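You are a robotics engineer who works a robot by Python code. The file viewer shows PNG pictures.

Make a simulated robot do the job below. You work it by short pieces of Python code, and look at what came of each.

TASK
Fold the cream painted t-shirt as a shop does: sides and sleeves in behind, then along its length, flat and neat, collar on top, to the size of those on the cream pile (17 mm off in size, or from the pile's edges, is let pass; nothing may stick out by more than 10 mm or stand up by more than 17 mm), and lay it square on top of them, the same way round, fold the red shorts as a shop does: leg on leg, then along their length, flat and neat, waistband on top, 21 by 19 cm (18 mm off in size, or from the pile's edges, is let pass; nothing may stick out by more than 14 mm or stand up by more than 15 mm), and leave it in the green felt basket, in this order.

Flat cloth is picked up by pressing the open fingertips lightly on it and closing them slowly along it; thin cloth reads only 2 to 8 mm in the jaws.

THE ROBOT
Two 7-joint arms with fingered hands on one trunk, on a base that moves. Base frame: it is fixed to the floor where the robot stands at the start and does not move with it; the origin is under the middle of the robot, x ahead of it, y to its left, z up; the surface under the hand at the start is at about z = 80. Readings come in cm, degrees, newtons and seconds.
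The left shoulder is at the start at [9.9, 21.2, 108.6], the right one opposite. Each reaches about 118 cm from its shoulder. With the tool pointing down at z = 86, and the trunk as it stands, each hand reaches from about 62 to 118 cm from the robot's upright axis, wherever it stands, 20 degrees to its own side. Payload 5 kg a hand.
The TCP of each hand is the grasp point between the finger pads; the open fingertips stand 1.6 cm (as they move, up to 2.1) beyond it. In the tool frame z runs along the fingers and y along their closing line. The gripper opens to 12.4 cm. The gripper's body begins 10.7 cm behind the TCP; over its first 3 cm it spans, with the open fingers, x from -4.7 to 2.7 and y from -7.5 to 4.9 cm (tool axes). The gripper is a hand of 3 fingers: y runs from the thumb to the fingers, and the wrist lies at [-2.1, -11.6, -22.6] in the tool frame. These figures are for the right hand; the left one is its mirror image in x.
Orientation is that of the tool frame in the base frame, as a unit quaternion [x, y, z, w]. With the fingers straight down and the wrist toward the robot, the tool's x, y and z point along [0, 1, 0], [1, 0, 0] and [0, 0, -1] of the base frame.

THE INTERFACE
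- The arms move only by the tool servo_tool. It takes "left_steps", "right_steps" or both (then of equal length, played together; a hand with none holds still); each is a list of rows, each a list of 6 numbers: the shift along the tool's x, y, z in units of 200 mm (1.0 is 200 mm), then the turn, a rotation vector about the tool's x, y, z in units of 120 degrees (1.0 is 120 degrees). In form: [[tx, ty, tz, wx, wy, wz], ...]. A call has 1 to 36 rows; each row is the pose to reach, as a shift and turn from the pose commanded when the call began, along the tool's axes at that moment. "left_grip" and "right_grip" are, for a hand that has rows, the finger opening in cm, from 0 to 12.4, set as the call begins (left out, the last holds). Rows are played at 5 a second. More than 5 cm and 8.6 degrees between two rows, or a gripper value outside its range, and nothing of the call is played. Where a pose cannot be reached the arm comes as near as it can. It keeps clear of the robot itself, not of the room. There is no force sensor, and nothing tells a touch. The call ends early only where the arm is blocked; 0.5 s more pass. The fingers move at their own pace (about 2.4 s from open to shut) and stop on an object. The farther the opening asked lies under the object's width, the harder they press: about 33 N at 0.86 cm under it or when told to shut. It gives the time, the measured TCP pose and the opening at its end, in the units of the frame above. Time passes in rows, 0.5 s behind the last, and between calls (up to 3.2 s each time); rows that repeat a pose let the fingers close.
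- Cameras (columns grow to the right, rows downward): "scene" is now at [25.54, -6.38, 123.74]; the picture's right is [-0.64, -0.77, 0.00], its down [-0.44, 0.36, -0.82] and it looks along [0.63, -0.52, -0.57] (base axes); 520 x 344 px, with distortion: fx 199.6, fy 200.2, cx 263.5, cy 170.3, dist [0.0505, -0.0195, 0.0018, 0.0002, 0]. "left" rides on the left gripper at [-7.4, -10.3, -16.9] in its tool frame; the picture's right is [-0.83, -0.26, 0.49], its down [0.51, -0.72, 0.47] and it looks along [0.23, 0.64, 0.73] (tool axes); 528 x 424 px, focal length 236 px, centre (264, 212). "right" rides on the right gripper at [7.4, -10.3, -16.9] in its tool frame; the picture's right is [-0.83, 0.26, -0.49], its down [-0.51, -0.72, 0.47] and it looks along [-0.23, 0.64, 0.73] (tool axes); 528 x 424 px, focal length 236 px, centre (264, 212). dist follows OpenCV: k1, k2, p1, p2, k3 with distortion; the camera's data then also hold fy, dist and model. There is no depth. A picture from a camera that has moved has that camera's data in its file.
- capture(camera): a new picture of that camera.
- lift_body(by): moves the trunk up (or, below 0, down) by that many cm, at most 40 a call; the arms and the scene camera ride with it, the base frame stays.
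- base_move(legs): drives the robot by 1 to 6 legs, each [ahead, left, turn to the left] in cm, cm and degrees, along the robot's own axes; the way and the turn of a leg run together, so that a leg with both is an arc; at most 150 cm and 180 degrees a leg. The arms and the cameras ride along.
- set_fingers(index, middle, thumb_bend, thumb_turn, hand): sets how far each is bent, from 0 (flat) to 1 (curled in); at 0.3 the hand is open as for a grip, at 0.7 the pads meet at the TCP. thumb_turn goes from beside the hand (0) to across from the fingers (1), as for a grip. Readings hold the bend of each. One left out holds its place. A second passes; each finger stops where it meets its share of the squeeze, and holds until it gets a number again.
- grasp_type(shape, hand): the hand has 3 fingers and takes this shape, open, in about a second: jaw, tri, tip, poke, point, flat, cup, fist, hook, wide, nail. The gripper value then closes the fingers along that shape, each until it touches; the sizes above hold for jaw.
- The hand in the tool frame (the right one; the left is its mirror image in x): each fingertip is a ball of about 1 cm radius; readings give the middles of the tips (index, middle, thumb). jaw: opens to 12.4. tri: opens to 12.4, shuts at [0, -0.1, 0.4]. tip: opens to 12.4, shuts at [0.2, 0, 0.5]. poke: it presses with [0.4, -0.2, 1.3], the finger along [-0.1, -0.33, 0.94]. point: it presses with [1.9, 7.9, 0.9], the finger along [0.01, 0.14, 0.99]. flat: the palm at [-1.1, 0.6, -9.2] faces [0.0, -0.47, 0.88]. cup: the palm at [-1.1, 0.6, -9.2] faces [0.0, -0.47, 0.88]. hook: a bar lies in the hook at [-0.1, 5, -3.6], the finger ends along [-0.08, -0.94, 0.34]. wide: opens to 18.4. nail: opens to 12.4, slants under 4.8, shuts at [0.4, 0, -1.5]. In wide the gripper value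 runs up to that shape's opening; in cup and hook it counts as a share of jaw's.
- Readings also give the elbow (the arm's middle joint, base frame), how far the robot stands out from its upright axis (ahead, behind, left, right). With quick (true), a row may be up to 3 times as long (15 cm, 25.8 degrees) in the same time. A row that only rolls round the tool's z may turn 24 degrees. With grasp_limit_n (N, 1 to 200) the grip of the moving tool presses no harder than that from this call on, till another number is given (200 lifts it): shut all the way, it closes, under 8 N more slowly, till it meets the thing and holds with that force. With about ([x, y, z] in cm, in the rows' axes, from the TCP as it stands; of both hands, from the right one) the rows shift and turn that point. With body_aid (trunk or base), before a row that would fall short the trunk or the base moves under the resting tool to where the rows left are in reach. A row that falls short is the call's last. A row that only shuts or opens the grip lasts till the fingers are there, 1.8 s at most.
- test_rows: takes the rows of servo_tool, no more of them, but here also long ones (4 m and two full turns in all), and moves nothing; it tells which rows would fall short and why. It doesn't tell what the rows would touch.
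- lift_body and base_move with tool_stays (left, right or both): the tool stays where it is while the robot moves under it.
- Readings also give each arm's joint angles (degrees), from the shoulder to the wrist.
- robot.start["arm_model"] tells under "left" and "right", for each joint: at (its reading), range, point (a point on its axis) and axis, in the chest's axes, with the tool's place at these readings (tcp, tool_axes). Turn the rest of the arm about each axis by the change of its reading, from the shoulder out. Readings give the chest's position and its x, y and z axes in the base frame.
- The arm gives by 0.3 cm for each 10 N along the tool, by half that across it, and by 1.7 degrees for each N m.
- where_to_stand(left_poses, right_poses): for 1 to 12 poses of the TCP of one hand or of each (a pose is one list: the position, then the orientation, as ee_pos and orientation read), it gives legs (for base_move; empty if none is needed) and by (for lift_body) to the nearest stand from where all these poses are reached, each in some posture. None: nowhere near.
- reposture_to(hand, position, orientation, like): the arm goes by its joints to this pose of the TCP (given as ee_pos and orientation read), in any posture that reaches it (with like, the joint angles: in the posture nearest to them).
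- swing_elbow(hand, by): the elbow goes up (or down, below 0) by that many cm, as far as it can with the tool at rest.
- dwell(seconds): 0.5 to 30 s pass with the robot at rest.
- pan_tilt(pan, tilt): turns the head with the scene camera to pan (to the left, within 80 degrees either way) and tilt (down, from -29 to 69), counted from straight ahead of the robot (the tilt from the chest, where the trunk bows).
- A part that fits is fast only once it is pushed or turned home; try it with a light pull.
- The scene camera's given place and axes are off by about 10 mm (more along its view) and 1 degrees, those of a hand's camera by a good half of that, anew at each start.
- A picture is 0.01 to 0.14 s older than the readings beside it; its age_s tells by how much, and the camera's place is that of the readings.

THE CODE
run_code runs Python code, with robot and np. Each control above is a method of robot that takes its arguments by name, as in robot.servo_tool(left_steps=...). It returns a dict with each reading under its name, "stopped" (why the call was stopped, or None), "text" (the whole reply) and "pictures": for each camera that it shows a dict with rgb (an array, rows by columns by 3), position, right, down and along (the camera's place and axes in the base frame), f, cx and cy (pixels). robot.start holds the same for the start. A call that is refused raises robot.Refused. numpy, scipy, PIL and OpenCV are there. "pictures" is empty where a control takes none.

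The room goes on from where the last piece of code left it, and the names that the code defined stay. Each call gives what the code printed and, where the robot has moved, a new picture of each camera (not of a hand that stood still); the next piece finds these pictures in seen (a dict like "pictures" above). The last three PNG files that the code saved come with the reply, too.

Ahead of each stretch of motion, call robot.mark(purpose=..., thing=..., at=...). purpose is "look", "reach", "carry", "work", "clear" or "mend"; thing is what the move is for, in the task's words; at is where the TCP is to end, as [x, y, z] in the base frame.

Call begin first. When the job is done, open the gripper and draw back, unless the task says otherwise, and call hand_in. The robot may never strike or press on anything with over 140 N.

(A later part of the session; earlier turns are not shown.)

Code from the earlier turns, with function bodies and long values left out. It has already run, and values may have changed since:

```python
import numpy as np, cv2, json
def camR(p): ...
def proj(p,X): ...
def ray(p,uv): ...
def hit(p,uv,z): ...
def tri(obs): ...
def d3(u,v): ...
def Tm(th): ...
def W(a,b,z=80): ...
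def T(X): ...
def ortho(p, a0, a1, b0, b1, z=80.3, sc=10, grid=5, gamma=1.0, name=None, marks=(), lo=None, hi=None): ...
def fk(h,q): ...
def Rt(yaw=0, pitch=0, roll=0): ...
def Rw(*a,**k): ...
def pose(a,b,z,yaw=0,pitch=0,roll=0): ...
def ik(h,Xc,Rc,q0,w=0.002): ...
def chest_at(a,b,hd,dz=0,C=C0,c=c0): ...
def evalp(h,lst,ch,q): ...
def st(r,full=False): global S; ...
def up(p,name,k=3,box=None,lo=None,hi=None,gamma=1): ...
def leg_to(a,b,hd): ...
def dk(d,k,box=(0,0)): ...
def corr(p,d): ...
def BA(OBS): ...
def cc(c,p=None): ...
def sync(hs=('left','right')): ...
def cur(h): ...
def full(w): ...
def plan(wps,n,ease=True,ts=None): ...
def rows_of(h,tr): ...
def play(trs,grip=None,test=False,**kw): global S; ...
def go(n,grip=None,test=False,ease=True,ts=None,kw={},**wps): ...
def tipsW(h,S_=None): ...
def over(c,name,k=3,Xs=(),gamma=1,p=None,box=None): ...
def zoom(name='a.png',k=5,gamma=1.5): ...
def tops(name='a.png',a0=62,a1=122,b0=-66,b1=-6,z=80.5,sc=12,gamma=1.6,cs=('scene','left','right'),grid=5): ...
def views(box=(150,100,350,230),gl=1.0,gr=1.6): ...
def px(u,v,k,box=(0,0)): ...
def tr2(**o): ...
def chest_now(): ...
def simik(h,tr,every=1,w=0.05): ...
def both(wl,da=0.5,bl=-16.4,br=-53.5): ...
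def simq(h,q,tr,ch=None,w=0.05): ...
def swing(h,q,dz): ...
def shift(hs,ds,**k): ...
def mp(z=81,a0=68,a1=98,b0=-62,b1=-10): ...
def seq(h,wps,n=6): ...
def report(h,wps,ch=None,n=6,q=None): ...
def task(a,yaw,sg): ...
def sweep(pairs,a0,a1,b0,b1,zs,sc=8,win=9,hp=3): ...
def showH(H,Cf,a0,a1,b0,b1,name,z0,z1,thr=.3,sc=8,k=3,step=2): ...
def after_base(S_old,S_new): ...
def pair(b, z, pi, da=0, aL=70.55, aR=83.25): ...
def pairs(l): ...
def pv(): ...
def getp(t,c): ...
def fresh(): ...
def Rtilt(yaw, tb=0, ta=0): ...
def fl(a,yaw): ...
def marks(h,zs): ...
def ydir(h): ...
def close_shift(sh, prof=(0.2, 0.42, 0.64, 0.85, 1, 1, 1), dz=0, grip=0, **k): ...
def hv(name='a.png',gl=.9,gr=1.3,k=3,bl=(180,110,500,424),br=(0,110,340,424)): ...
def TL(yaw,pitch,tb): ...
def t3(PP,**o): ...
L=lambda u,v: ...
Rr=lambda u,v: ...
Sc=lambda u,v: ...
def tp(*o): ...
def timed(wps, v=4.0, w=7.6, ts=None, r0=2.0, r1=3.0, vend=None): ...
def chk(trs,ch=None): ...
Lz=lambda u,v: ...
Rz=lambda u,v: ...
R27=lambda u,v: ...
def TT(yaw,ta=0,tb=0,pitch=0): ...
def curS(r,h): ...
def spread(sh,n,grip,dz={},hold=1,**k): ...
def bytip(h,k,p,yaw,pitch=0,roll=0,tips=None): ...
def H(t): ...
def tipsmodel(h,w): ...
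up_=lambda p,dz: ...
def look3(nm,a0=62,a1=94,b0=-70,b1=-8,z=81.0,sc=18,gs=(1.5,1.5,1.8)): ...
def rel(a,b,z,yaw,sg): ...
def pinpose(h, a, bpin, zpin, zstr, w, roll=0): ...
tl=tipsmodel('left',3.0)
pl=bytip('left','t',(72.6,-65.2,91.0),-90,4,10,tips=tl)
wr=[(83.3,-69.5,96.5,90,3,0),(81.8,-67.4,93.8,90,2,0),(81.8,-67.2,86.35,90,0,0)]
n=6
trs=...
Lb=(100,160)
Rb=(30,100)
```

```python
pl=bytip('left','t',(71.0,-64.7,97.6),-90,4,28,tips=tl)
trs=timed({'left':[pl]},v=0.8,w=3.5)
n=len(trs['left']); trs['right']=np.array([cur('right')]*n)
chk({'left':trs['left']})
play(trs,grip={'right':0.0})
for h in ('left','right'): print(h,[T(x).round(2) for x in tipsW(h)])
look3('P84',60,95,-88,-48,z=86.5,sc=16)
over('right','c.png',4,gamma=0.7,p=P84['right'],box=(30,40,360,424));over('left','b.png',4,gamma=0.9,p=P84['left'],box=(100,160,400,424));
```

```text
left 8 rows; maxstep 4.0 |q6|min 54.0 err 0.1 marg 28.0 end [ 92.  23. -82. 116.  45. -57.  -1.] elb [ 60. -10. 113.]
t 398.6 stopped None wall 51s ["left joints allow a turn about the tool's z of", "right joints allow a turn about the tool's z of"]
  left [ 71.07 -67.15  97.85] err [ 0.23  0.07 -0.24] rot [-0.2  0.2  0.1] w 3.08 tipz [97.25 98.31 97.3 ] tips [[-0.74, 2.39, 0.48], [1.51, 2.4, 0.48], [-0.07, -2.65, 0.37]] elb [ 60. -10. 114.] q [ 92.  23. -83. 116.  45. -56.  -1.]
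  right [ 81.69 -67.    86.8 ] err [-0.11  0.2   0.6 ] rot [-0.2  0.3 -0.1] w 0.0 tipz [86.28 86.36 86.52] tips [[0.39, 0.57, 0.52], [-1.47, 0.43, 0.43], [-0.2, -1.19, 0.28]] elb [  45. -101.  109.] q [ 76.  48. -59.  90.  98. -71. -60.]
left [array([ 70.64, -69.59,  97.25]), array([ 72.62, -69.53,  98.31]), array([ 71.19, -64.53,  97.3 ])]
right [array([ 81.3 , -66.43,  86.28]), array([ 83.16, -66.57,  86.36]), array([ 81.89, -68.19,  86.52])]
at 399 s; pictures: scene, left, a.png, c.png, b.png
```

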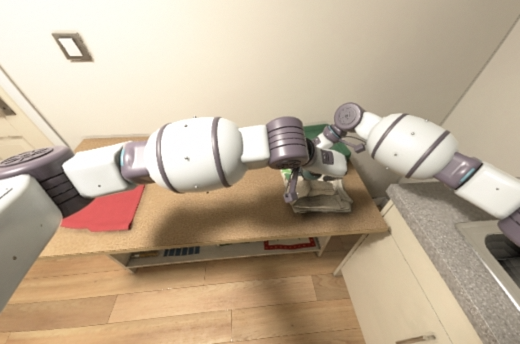

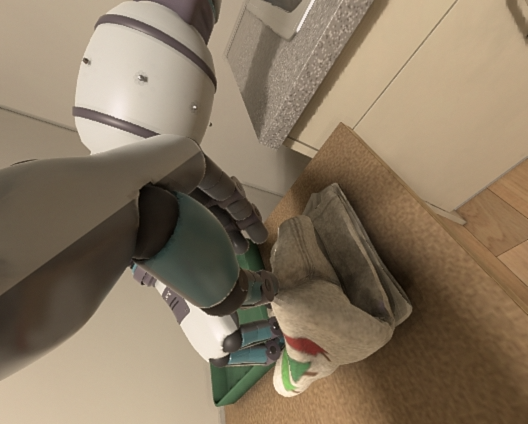

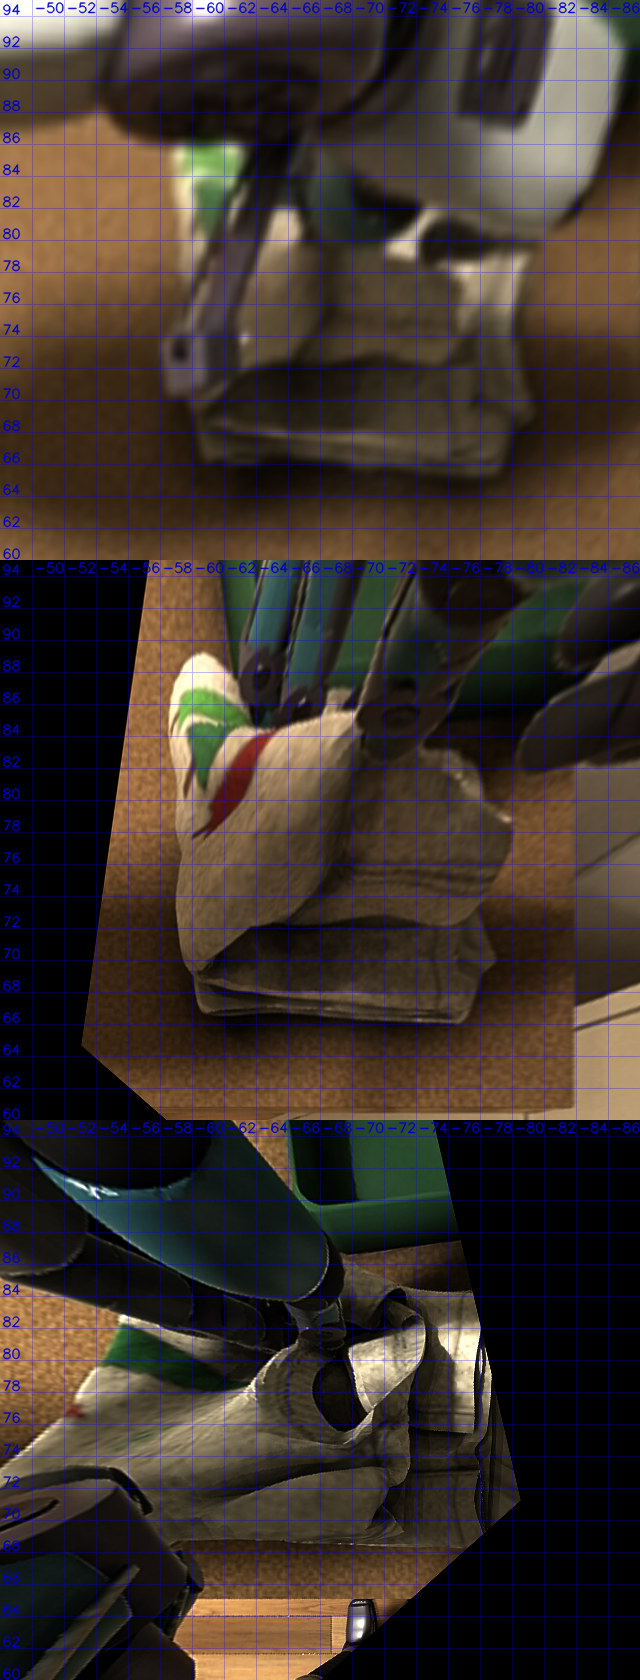

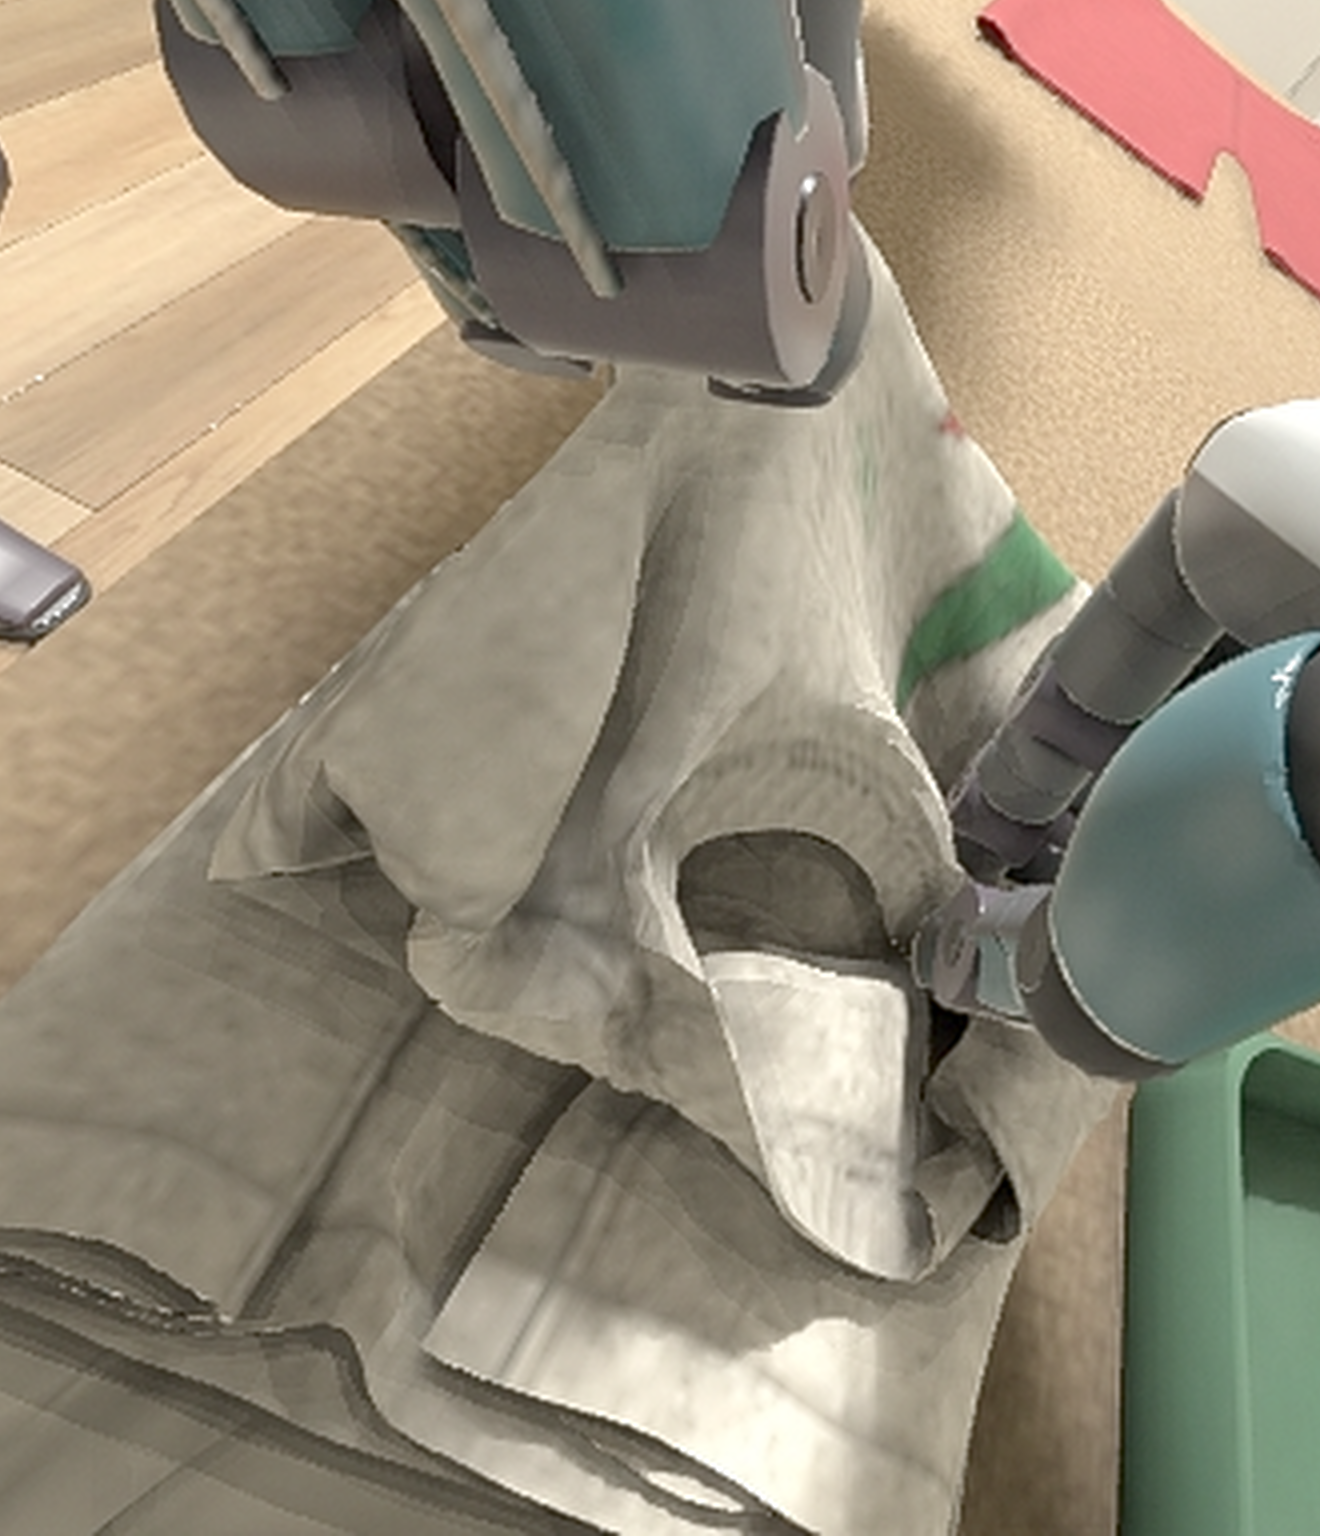

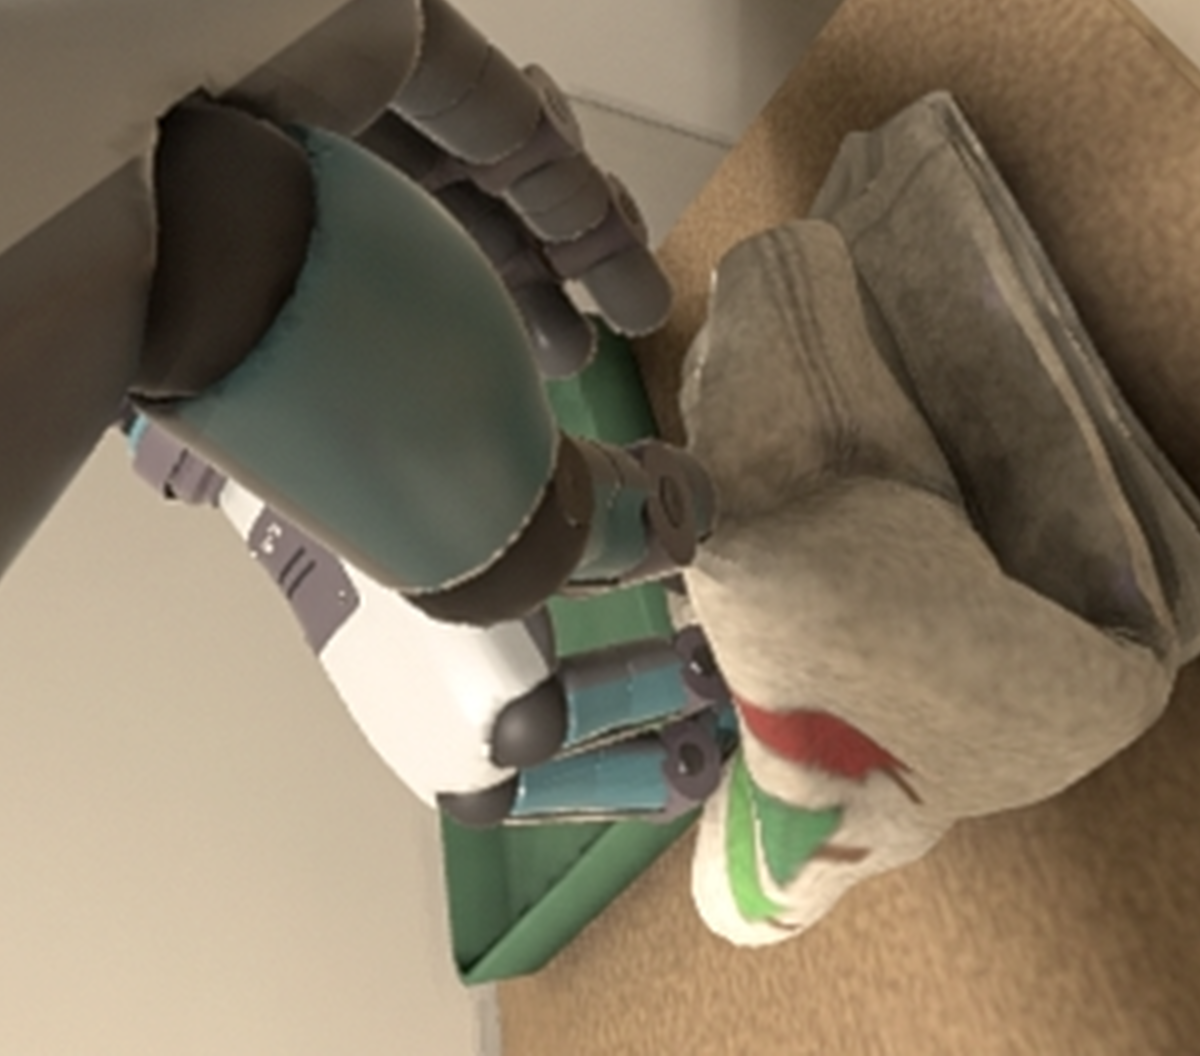

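```python
tl=tipsmodel('left',3.1)
p1=bytip('left','t',(70.2,-64.6,98.6),-90,12,28,tips=tl)
p2=bytip('left','t',(69.4,-64.5,99.5),-90,-8,28,tips=tl)
trs=timed({'left':[p1,p2]},v=0.8,w=5)
trs['left']=np.vstack([trs['left'],trs['left'][-1:]])
chk(trs)
play(trs)
for h in ('left','right'): print(h,[T(x).round(2) for x in tipsW(h)])
look3('P85',60,95,-88,-48,z=86.5,sc=16)
over('right','c.png',4,gamma=0.7,p=P85['right'],box=(30,0,360,424));over('left','b.png',4,gamma=0.9,p=P85['left'],box=(100,160,400,424));
```

```text
left 10 rows; maxstep 4.0 |q6|min 51.0 err 0.0 marg 25.0 end [ 99.  17. -85. 115.  51. -69.  -1.] elb [ 62. -14. 118.]
t 401.2 stopped None wall 56s ["left joints allow a turn about the tool's z of"]
  left [ 69.79 -67.01  98.68] err [ 0.55  0.11 -0.76] rot [-0.6 -0.1  0.3] w 3.04 tipz [97.6  98.64 98.77] tips [[-0.74, 2.39, 0.48], [1.51, 2.4, 0.48], [-0.01, -2.41, 0.26]] elb [ 62. -14. 117.] q [ 98.  18. -86. 115.  51. -67.  -2.]
left [array([ 69.34, -69.27,  97.6 ]), array([ 71.33, -69.44,  98.64]), array([ 69.92, -64.59,  98.77])]
right [array([ 80.84, -66.45,  86.43]), array([ 82.9 , -66.49,  86.51]), array([ 81.51, -68.24,  86.51])]
at 401 s; pictures: scene, left, a.png, c.png, b.png
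```

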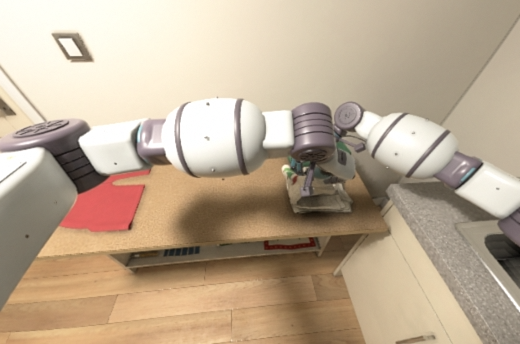

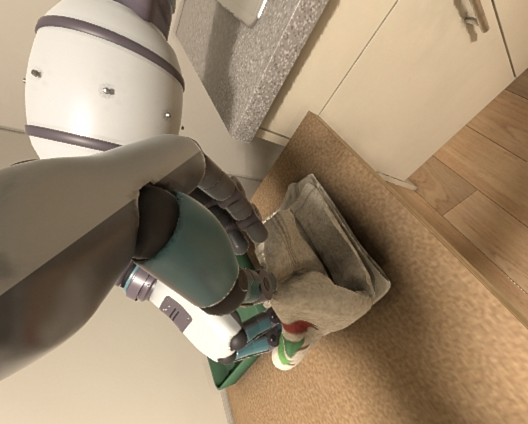

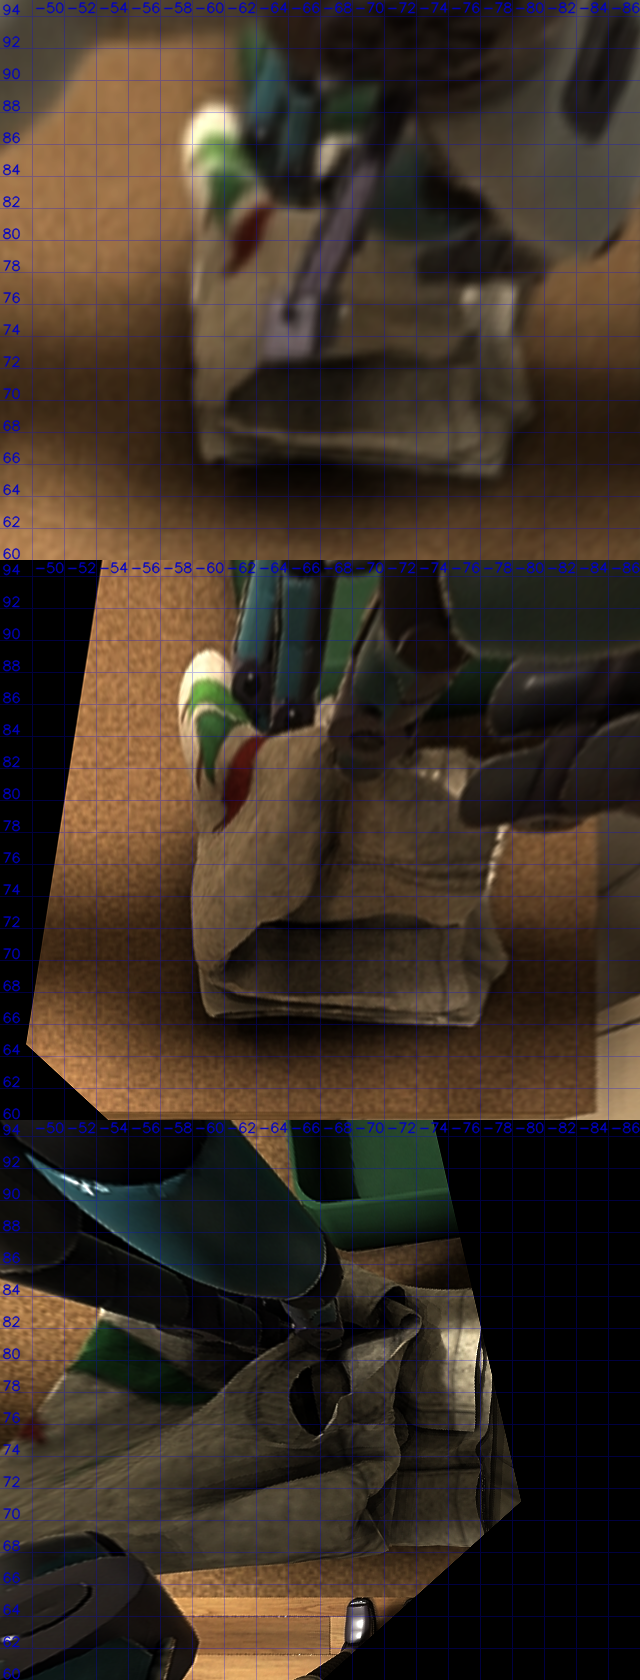

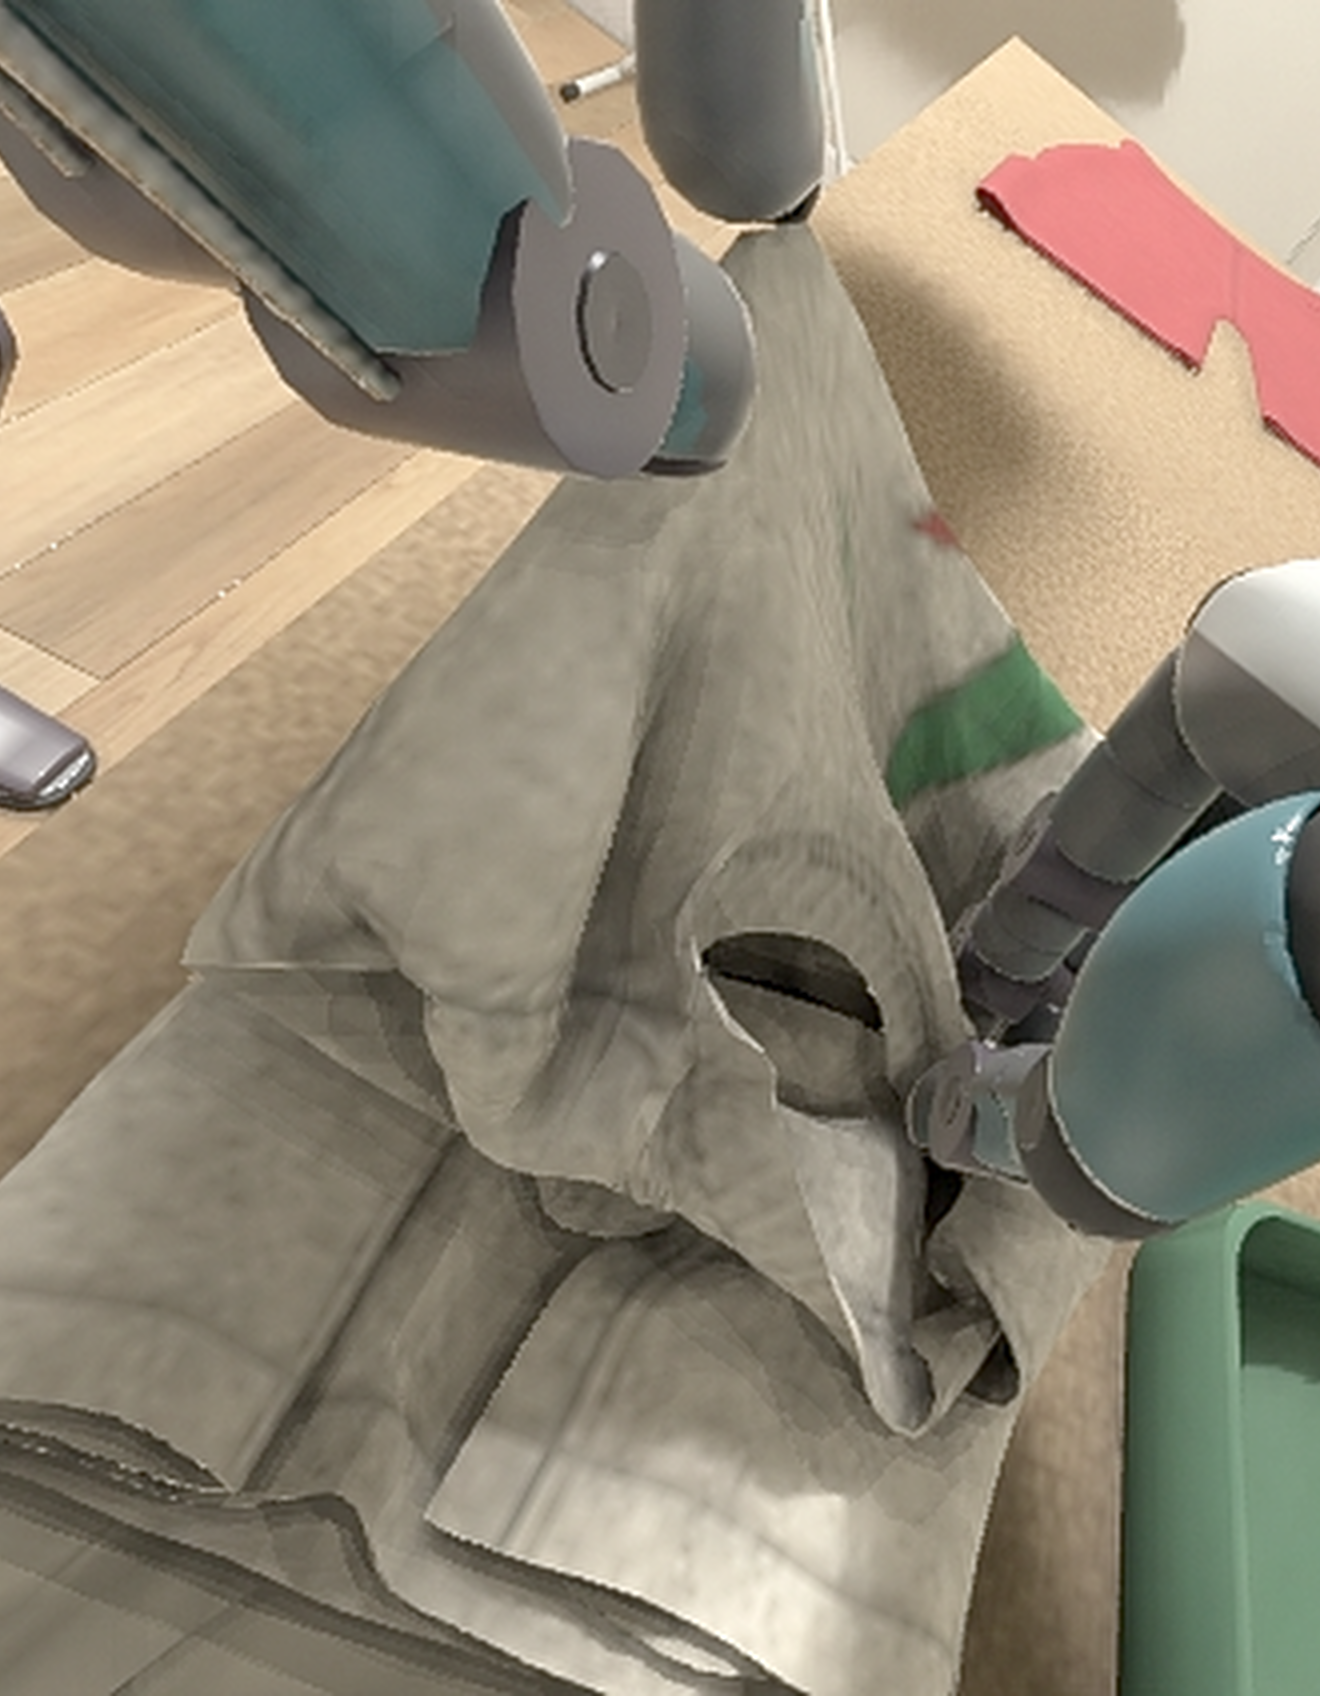

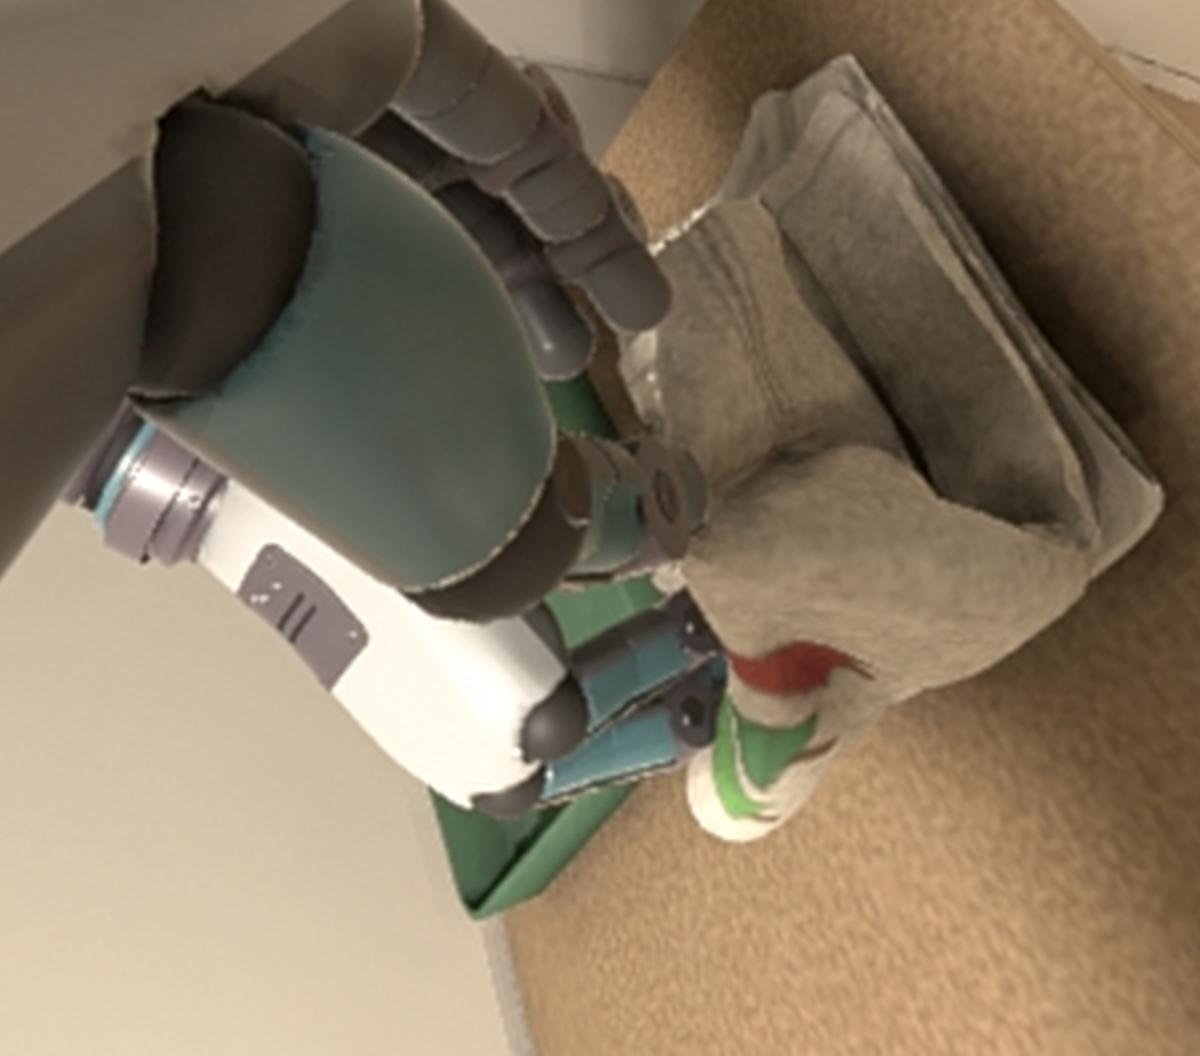

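```python
rows=[]
c0=T(tipsW('left')[2])
for i,(w,f) in enumerate([(2.0,.2),(1.0,.5),(0.2,.8),(0,1),(0,1),(0,1)]):
    p=np.array([69.4,-64.5,99.5])*(1-f)+np.array([71.3,-64.6,96.8])*f
    rows.append(bytip('left','t',p,-90,-8+8*f,28-4*f,tips=tipsmodel('left',w)))
trs={'left':np.array(rows)}; chk(trs); play(trs,grip=0)
fresh(); over('right','c.png',4,gamma=0.7,p=seen['right'],box=(30,0,360,300));
rows=[bytip('left','t',(71.3,-64.6,96.8),-90,0,24,tips=tipsmodel('left',w)) for w in (1,2.1,3.1,4.2,5,5)]
play({'left':np.array(rows)},grip=5)
look3('P86',60,95,-88,-48,z=86.5,sc=16)
over('right','b.png',4,gamma=0.7,p=P86['right'],box=(30,0,360,424));
```

```text
left 6 rows; maxstep 3.0 |q6|min 59.0 err 0.0 marg 28.0 end [ 94.  23. -83. 114.  52. -59.  -3.] elb [ 60. -10. 115.]
t 403.0 stopped None wall 33s ["left joints allow a turn about the tool's z of"]
  left [ 71.26 -65.64  97.11] err [ 0.11  0.01 -0.01] rot [-0.1 -0.   0.2] w 0.0 tipz [96.33 97.2  96.81] tips [[-0.81, 0.38, 0.49], [1.43, 0.31, 0.54], [0.08, -0.99, 0.36]] elb [ 60. -10. 115.] q [ 94.  23. -83. 114.  52. -58.  -4.]
t 406.1 stopped None wall 54s ["left joints allow a turn about the tool's z of"]
  left [ 71.24 -68.17  97.01] err [ 0.08 -0.02 -0.11] rot [-0.4  0.   0.3] w 5.3 tipz [96.18 97.07 96.69] tips [[-0.95, 3.49, 0.5], [1.43, 3.45, 0.59], [0.06, -3.89, 0.36]] elb [ 61. -13. 114.] q [ 94.  20. -83. 112.  52. -59.  -3.]
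at 406 s; pictures: scene, right, left, c.png, a.png, b.png
```

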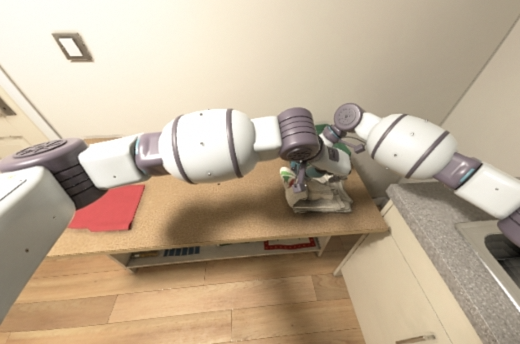

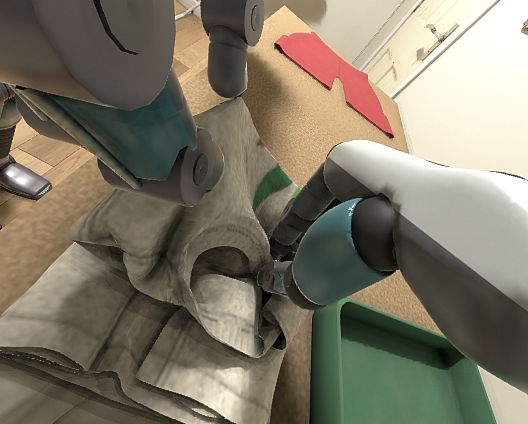

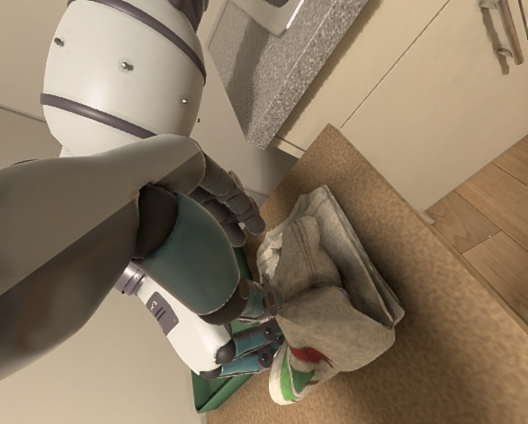

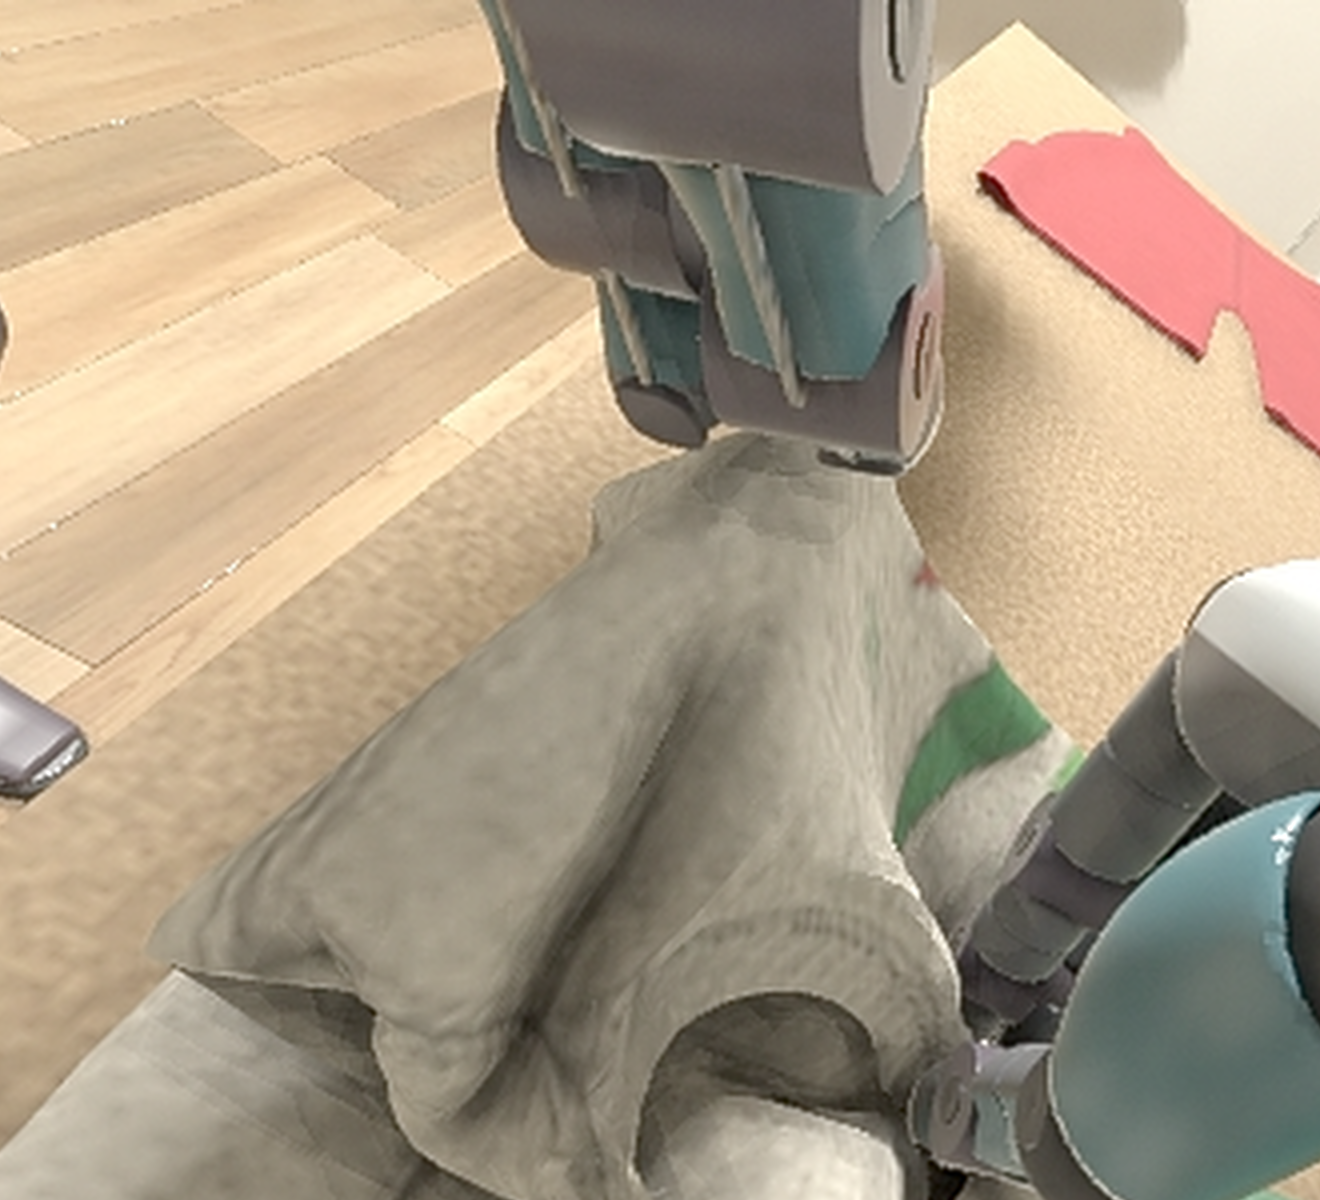

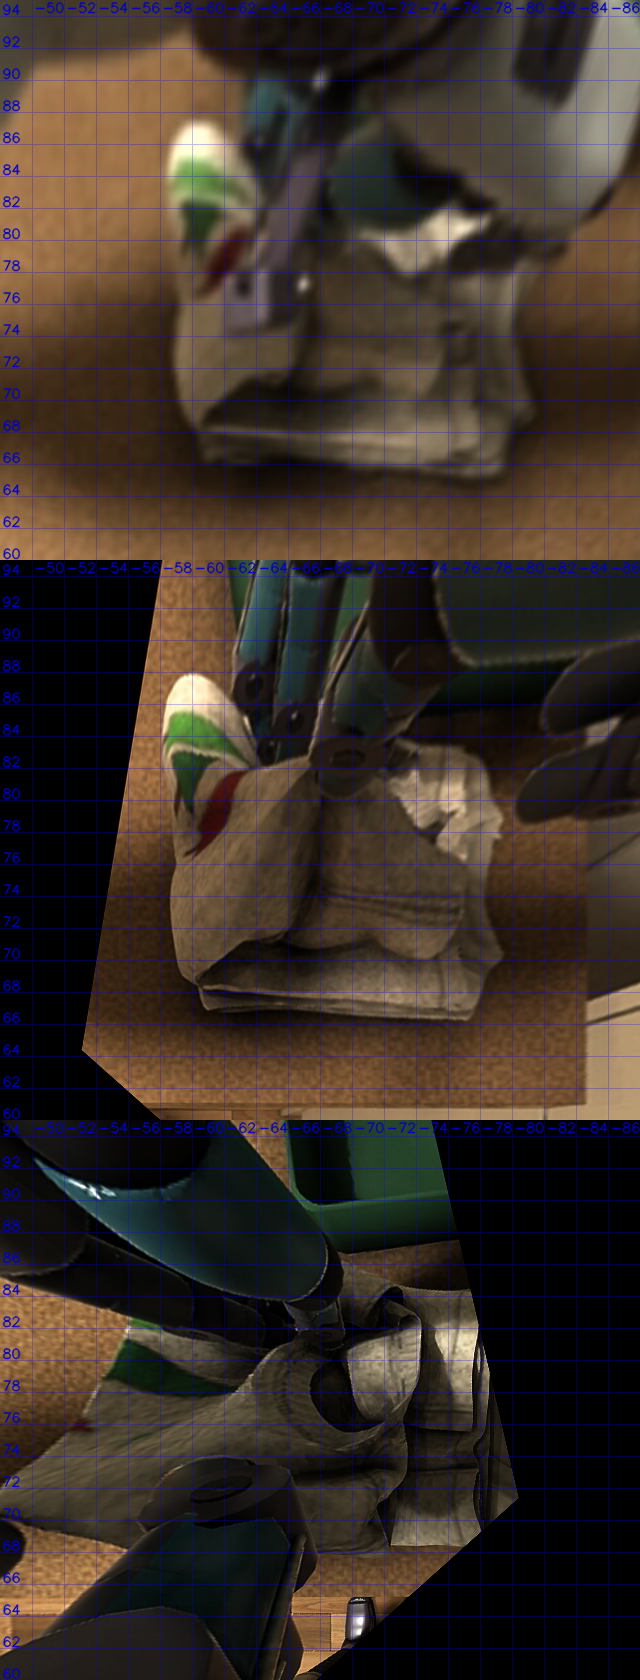

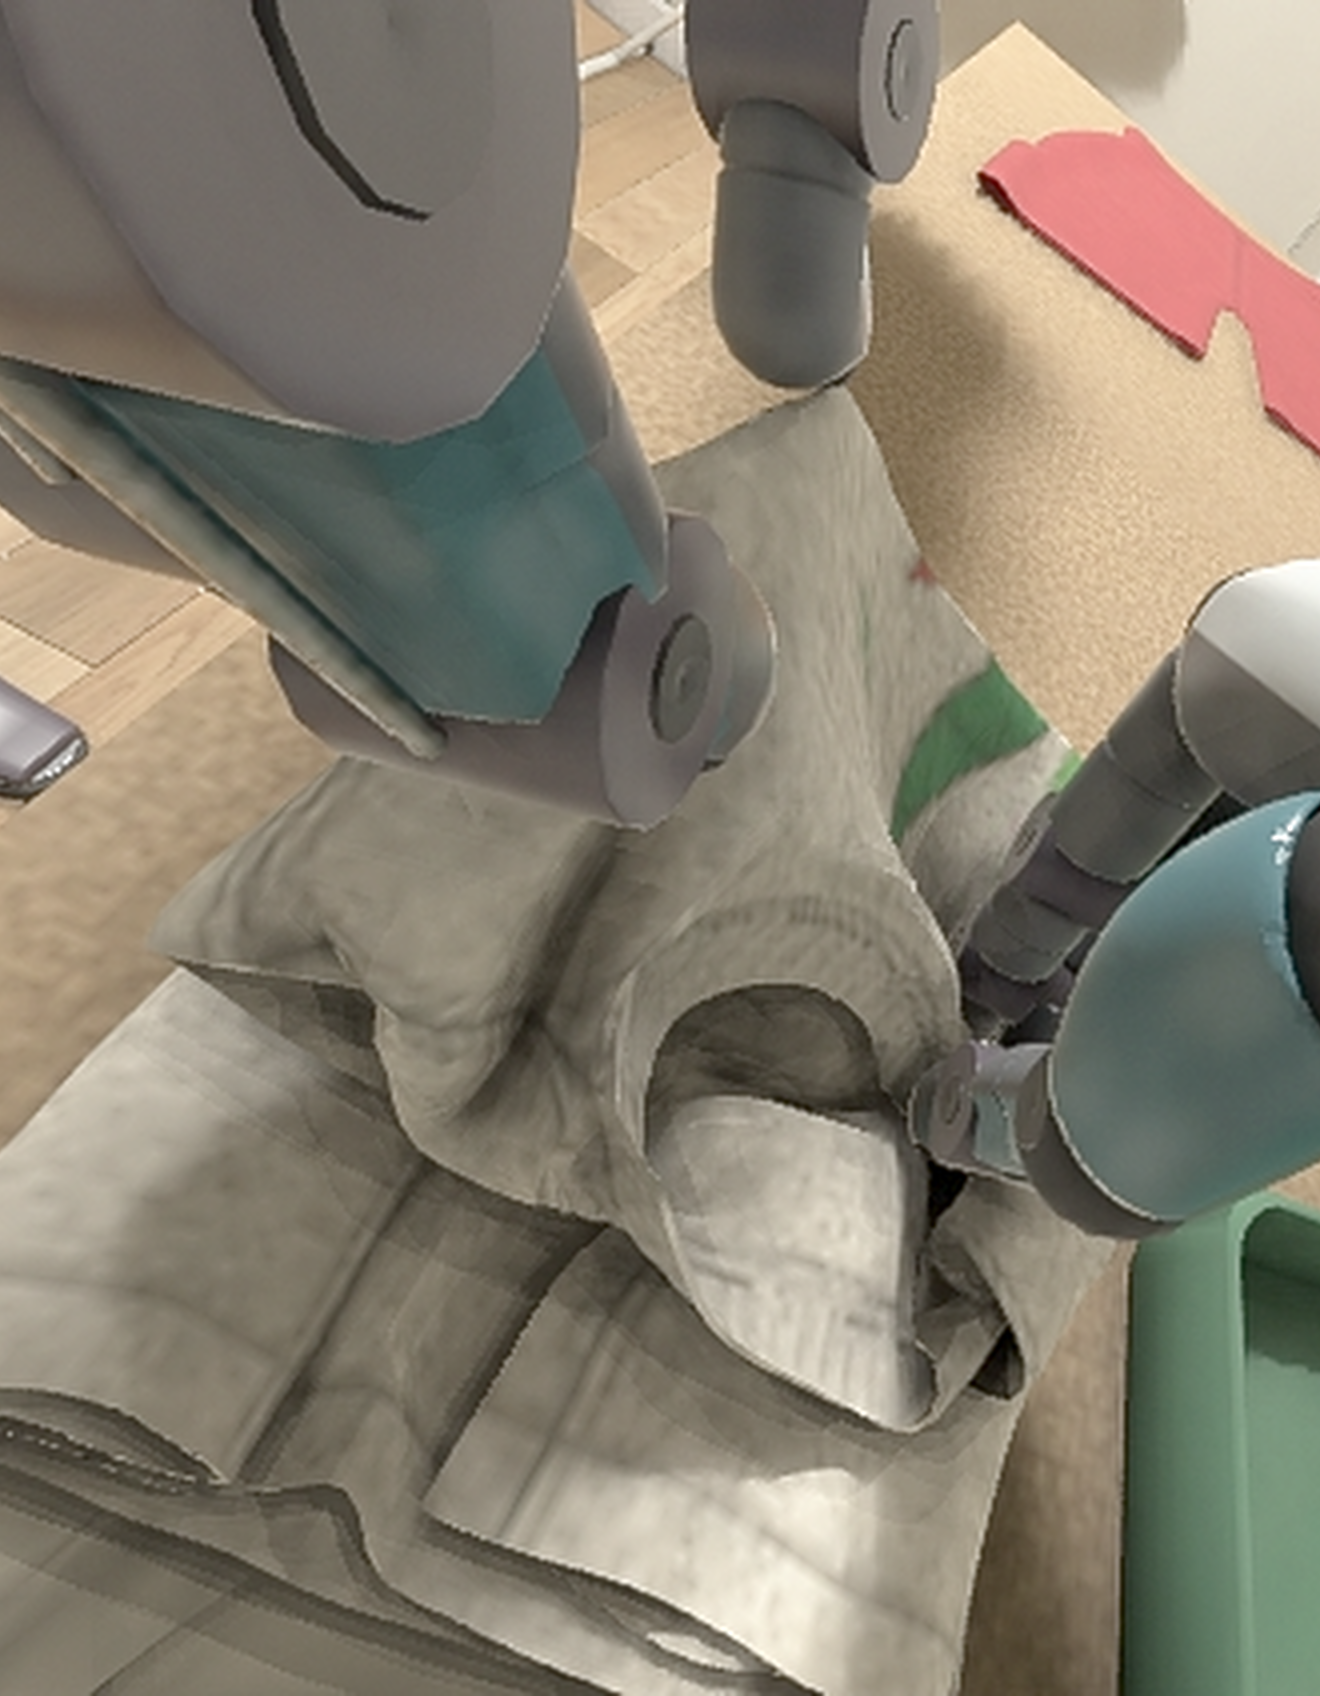

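```python
PIN=np.array([81.3,-66.6,86.3])
t1=tipsmodel('left',0.6)
def pulldir(p,th):
    d=PIN-np.array(th); return np.linalg.norm(d).round(1),(Rt(*p[3:]).T@(d/np.linalg.norm(d))).round(2)
th1,th2,th3=(71.6,-68.5,95.0),(71.3,-72.5,93.8),(70.2,-74.2,94.6)
ps=[bytip('left','t',th1,-98,16,20,tips=tipsmodel('left',1.5)),bytip('left','t',th2,-108,33,16,tips=t1),bytip('left','t',th3,-110,35,16,tips=t1)]
for p,th in zip(ps,(th1,th2,th3)): print(np.round(p,1),pulldir(p,th), (np.array(p[:3])+Rt(*p[3:])@np.array([-7.4,-10.3,-16.9])).round(1),(np.array(p[:3])+Rt(*p[3:])@np.array([2.1,-11.6,-22.6])).round(1))
trs=timed({'left':ps},v=1.5,w=5,vend=0.5); chk(trs); play(trs,test=True);
```

```text
[ 71.3 -70.1  95.8 -98.   16.   20. ] (np.float64(13.2), array([ 0.47, -0.42,  0.78])) [ 60.5 -54.9 105.8] [ 67.9 -52.3 113.7]
[  70.9  -73.4   94.8 -108.    33.    16. ] (np.float64(13.8), array([ 0.5 , -0.82,  0.26])) [ 64.8 -54.2 101.1] [ 73.7 -51.3 107.2]
[  69.8  -75.    95.6 -110.    35.    16. ] (np.float64(15.8), array([ 0.47, -0.87,  0.17])) [ 64.4 -55.4 101.4] [ 73.5 -52.6 107.3]
left 14 rows; maxstep 10.0 |q6|min 33.0 err 0.3 marg 32.0 end [ 76.  19. -70.  97. 104. -38. -63.] elb [ 55. -13. 102.]
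every row is in reach
left fingertips at the last pose, as now bent (base frame): [[31.4, -98.5, 97.1], [33.3, -99.8, 97.5], [36.1, -94.6, 93.2]]
at 406 s; pictures: scene
```

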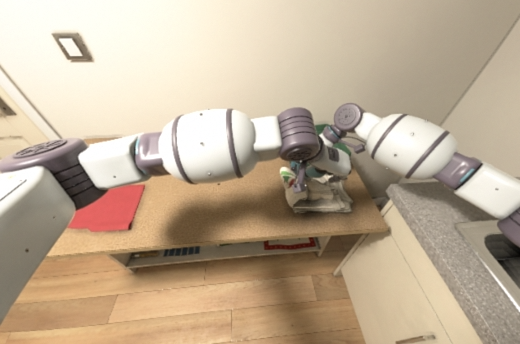

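```python
robot.mark(purpose='mend',thing='cream t-shirt',at=[float(x) for x in W(*ps[-1][:3])])
trs=timed({'left':ps},v=1.5,w=4.2,vend=0.5); play(trs,grip=0.6)
for h in ('left','right'): print(h,[T(x).round(2) for x in tipsW(h)])
look3('P87',60,95,-88,-48,z=86.5,sc=16)
over('right','c.png',3,gamma=0.7,p=P87['right']);over('left','b.png',4,gamma=0.9,p=P87['left'],box=(100,160,450,424));
```

```text
t 409.8 stopped None wall 85s ["left joints allow a turn about the tool's z of"]
  left [ 69.9  -74.97  95.76] err [0.1  0.06 0.11] rot [0.3 0.1 0.3] w 0.57 tipz [95.88 96.33 95.36] tips [[-0.86, 1.2, 0.46], [1.48, 1.17, 0.55], [-0.14, -0.65, 0.0]] elb [ 56. -12. 104.] q [ 79.  20. -74.  97. 107. -35. -64.]
left [array([ 68.77, -76.01,  95.88]), array([ 71.02, -76.47,  96.33]), array([ 69.95, -74.44,  95.36])]
right [array([ 81.  , -66.48,  85.94]), array([ 83.06, -66.75,  85.99]), array([ 81.68, -68.34,  86.12])]
at 410 s; pictures: scene, left, a.png, c.png, b.png
```

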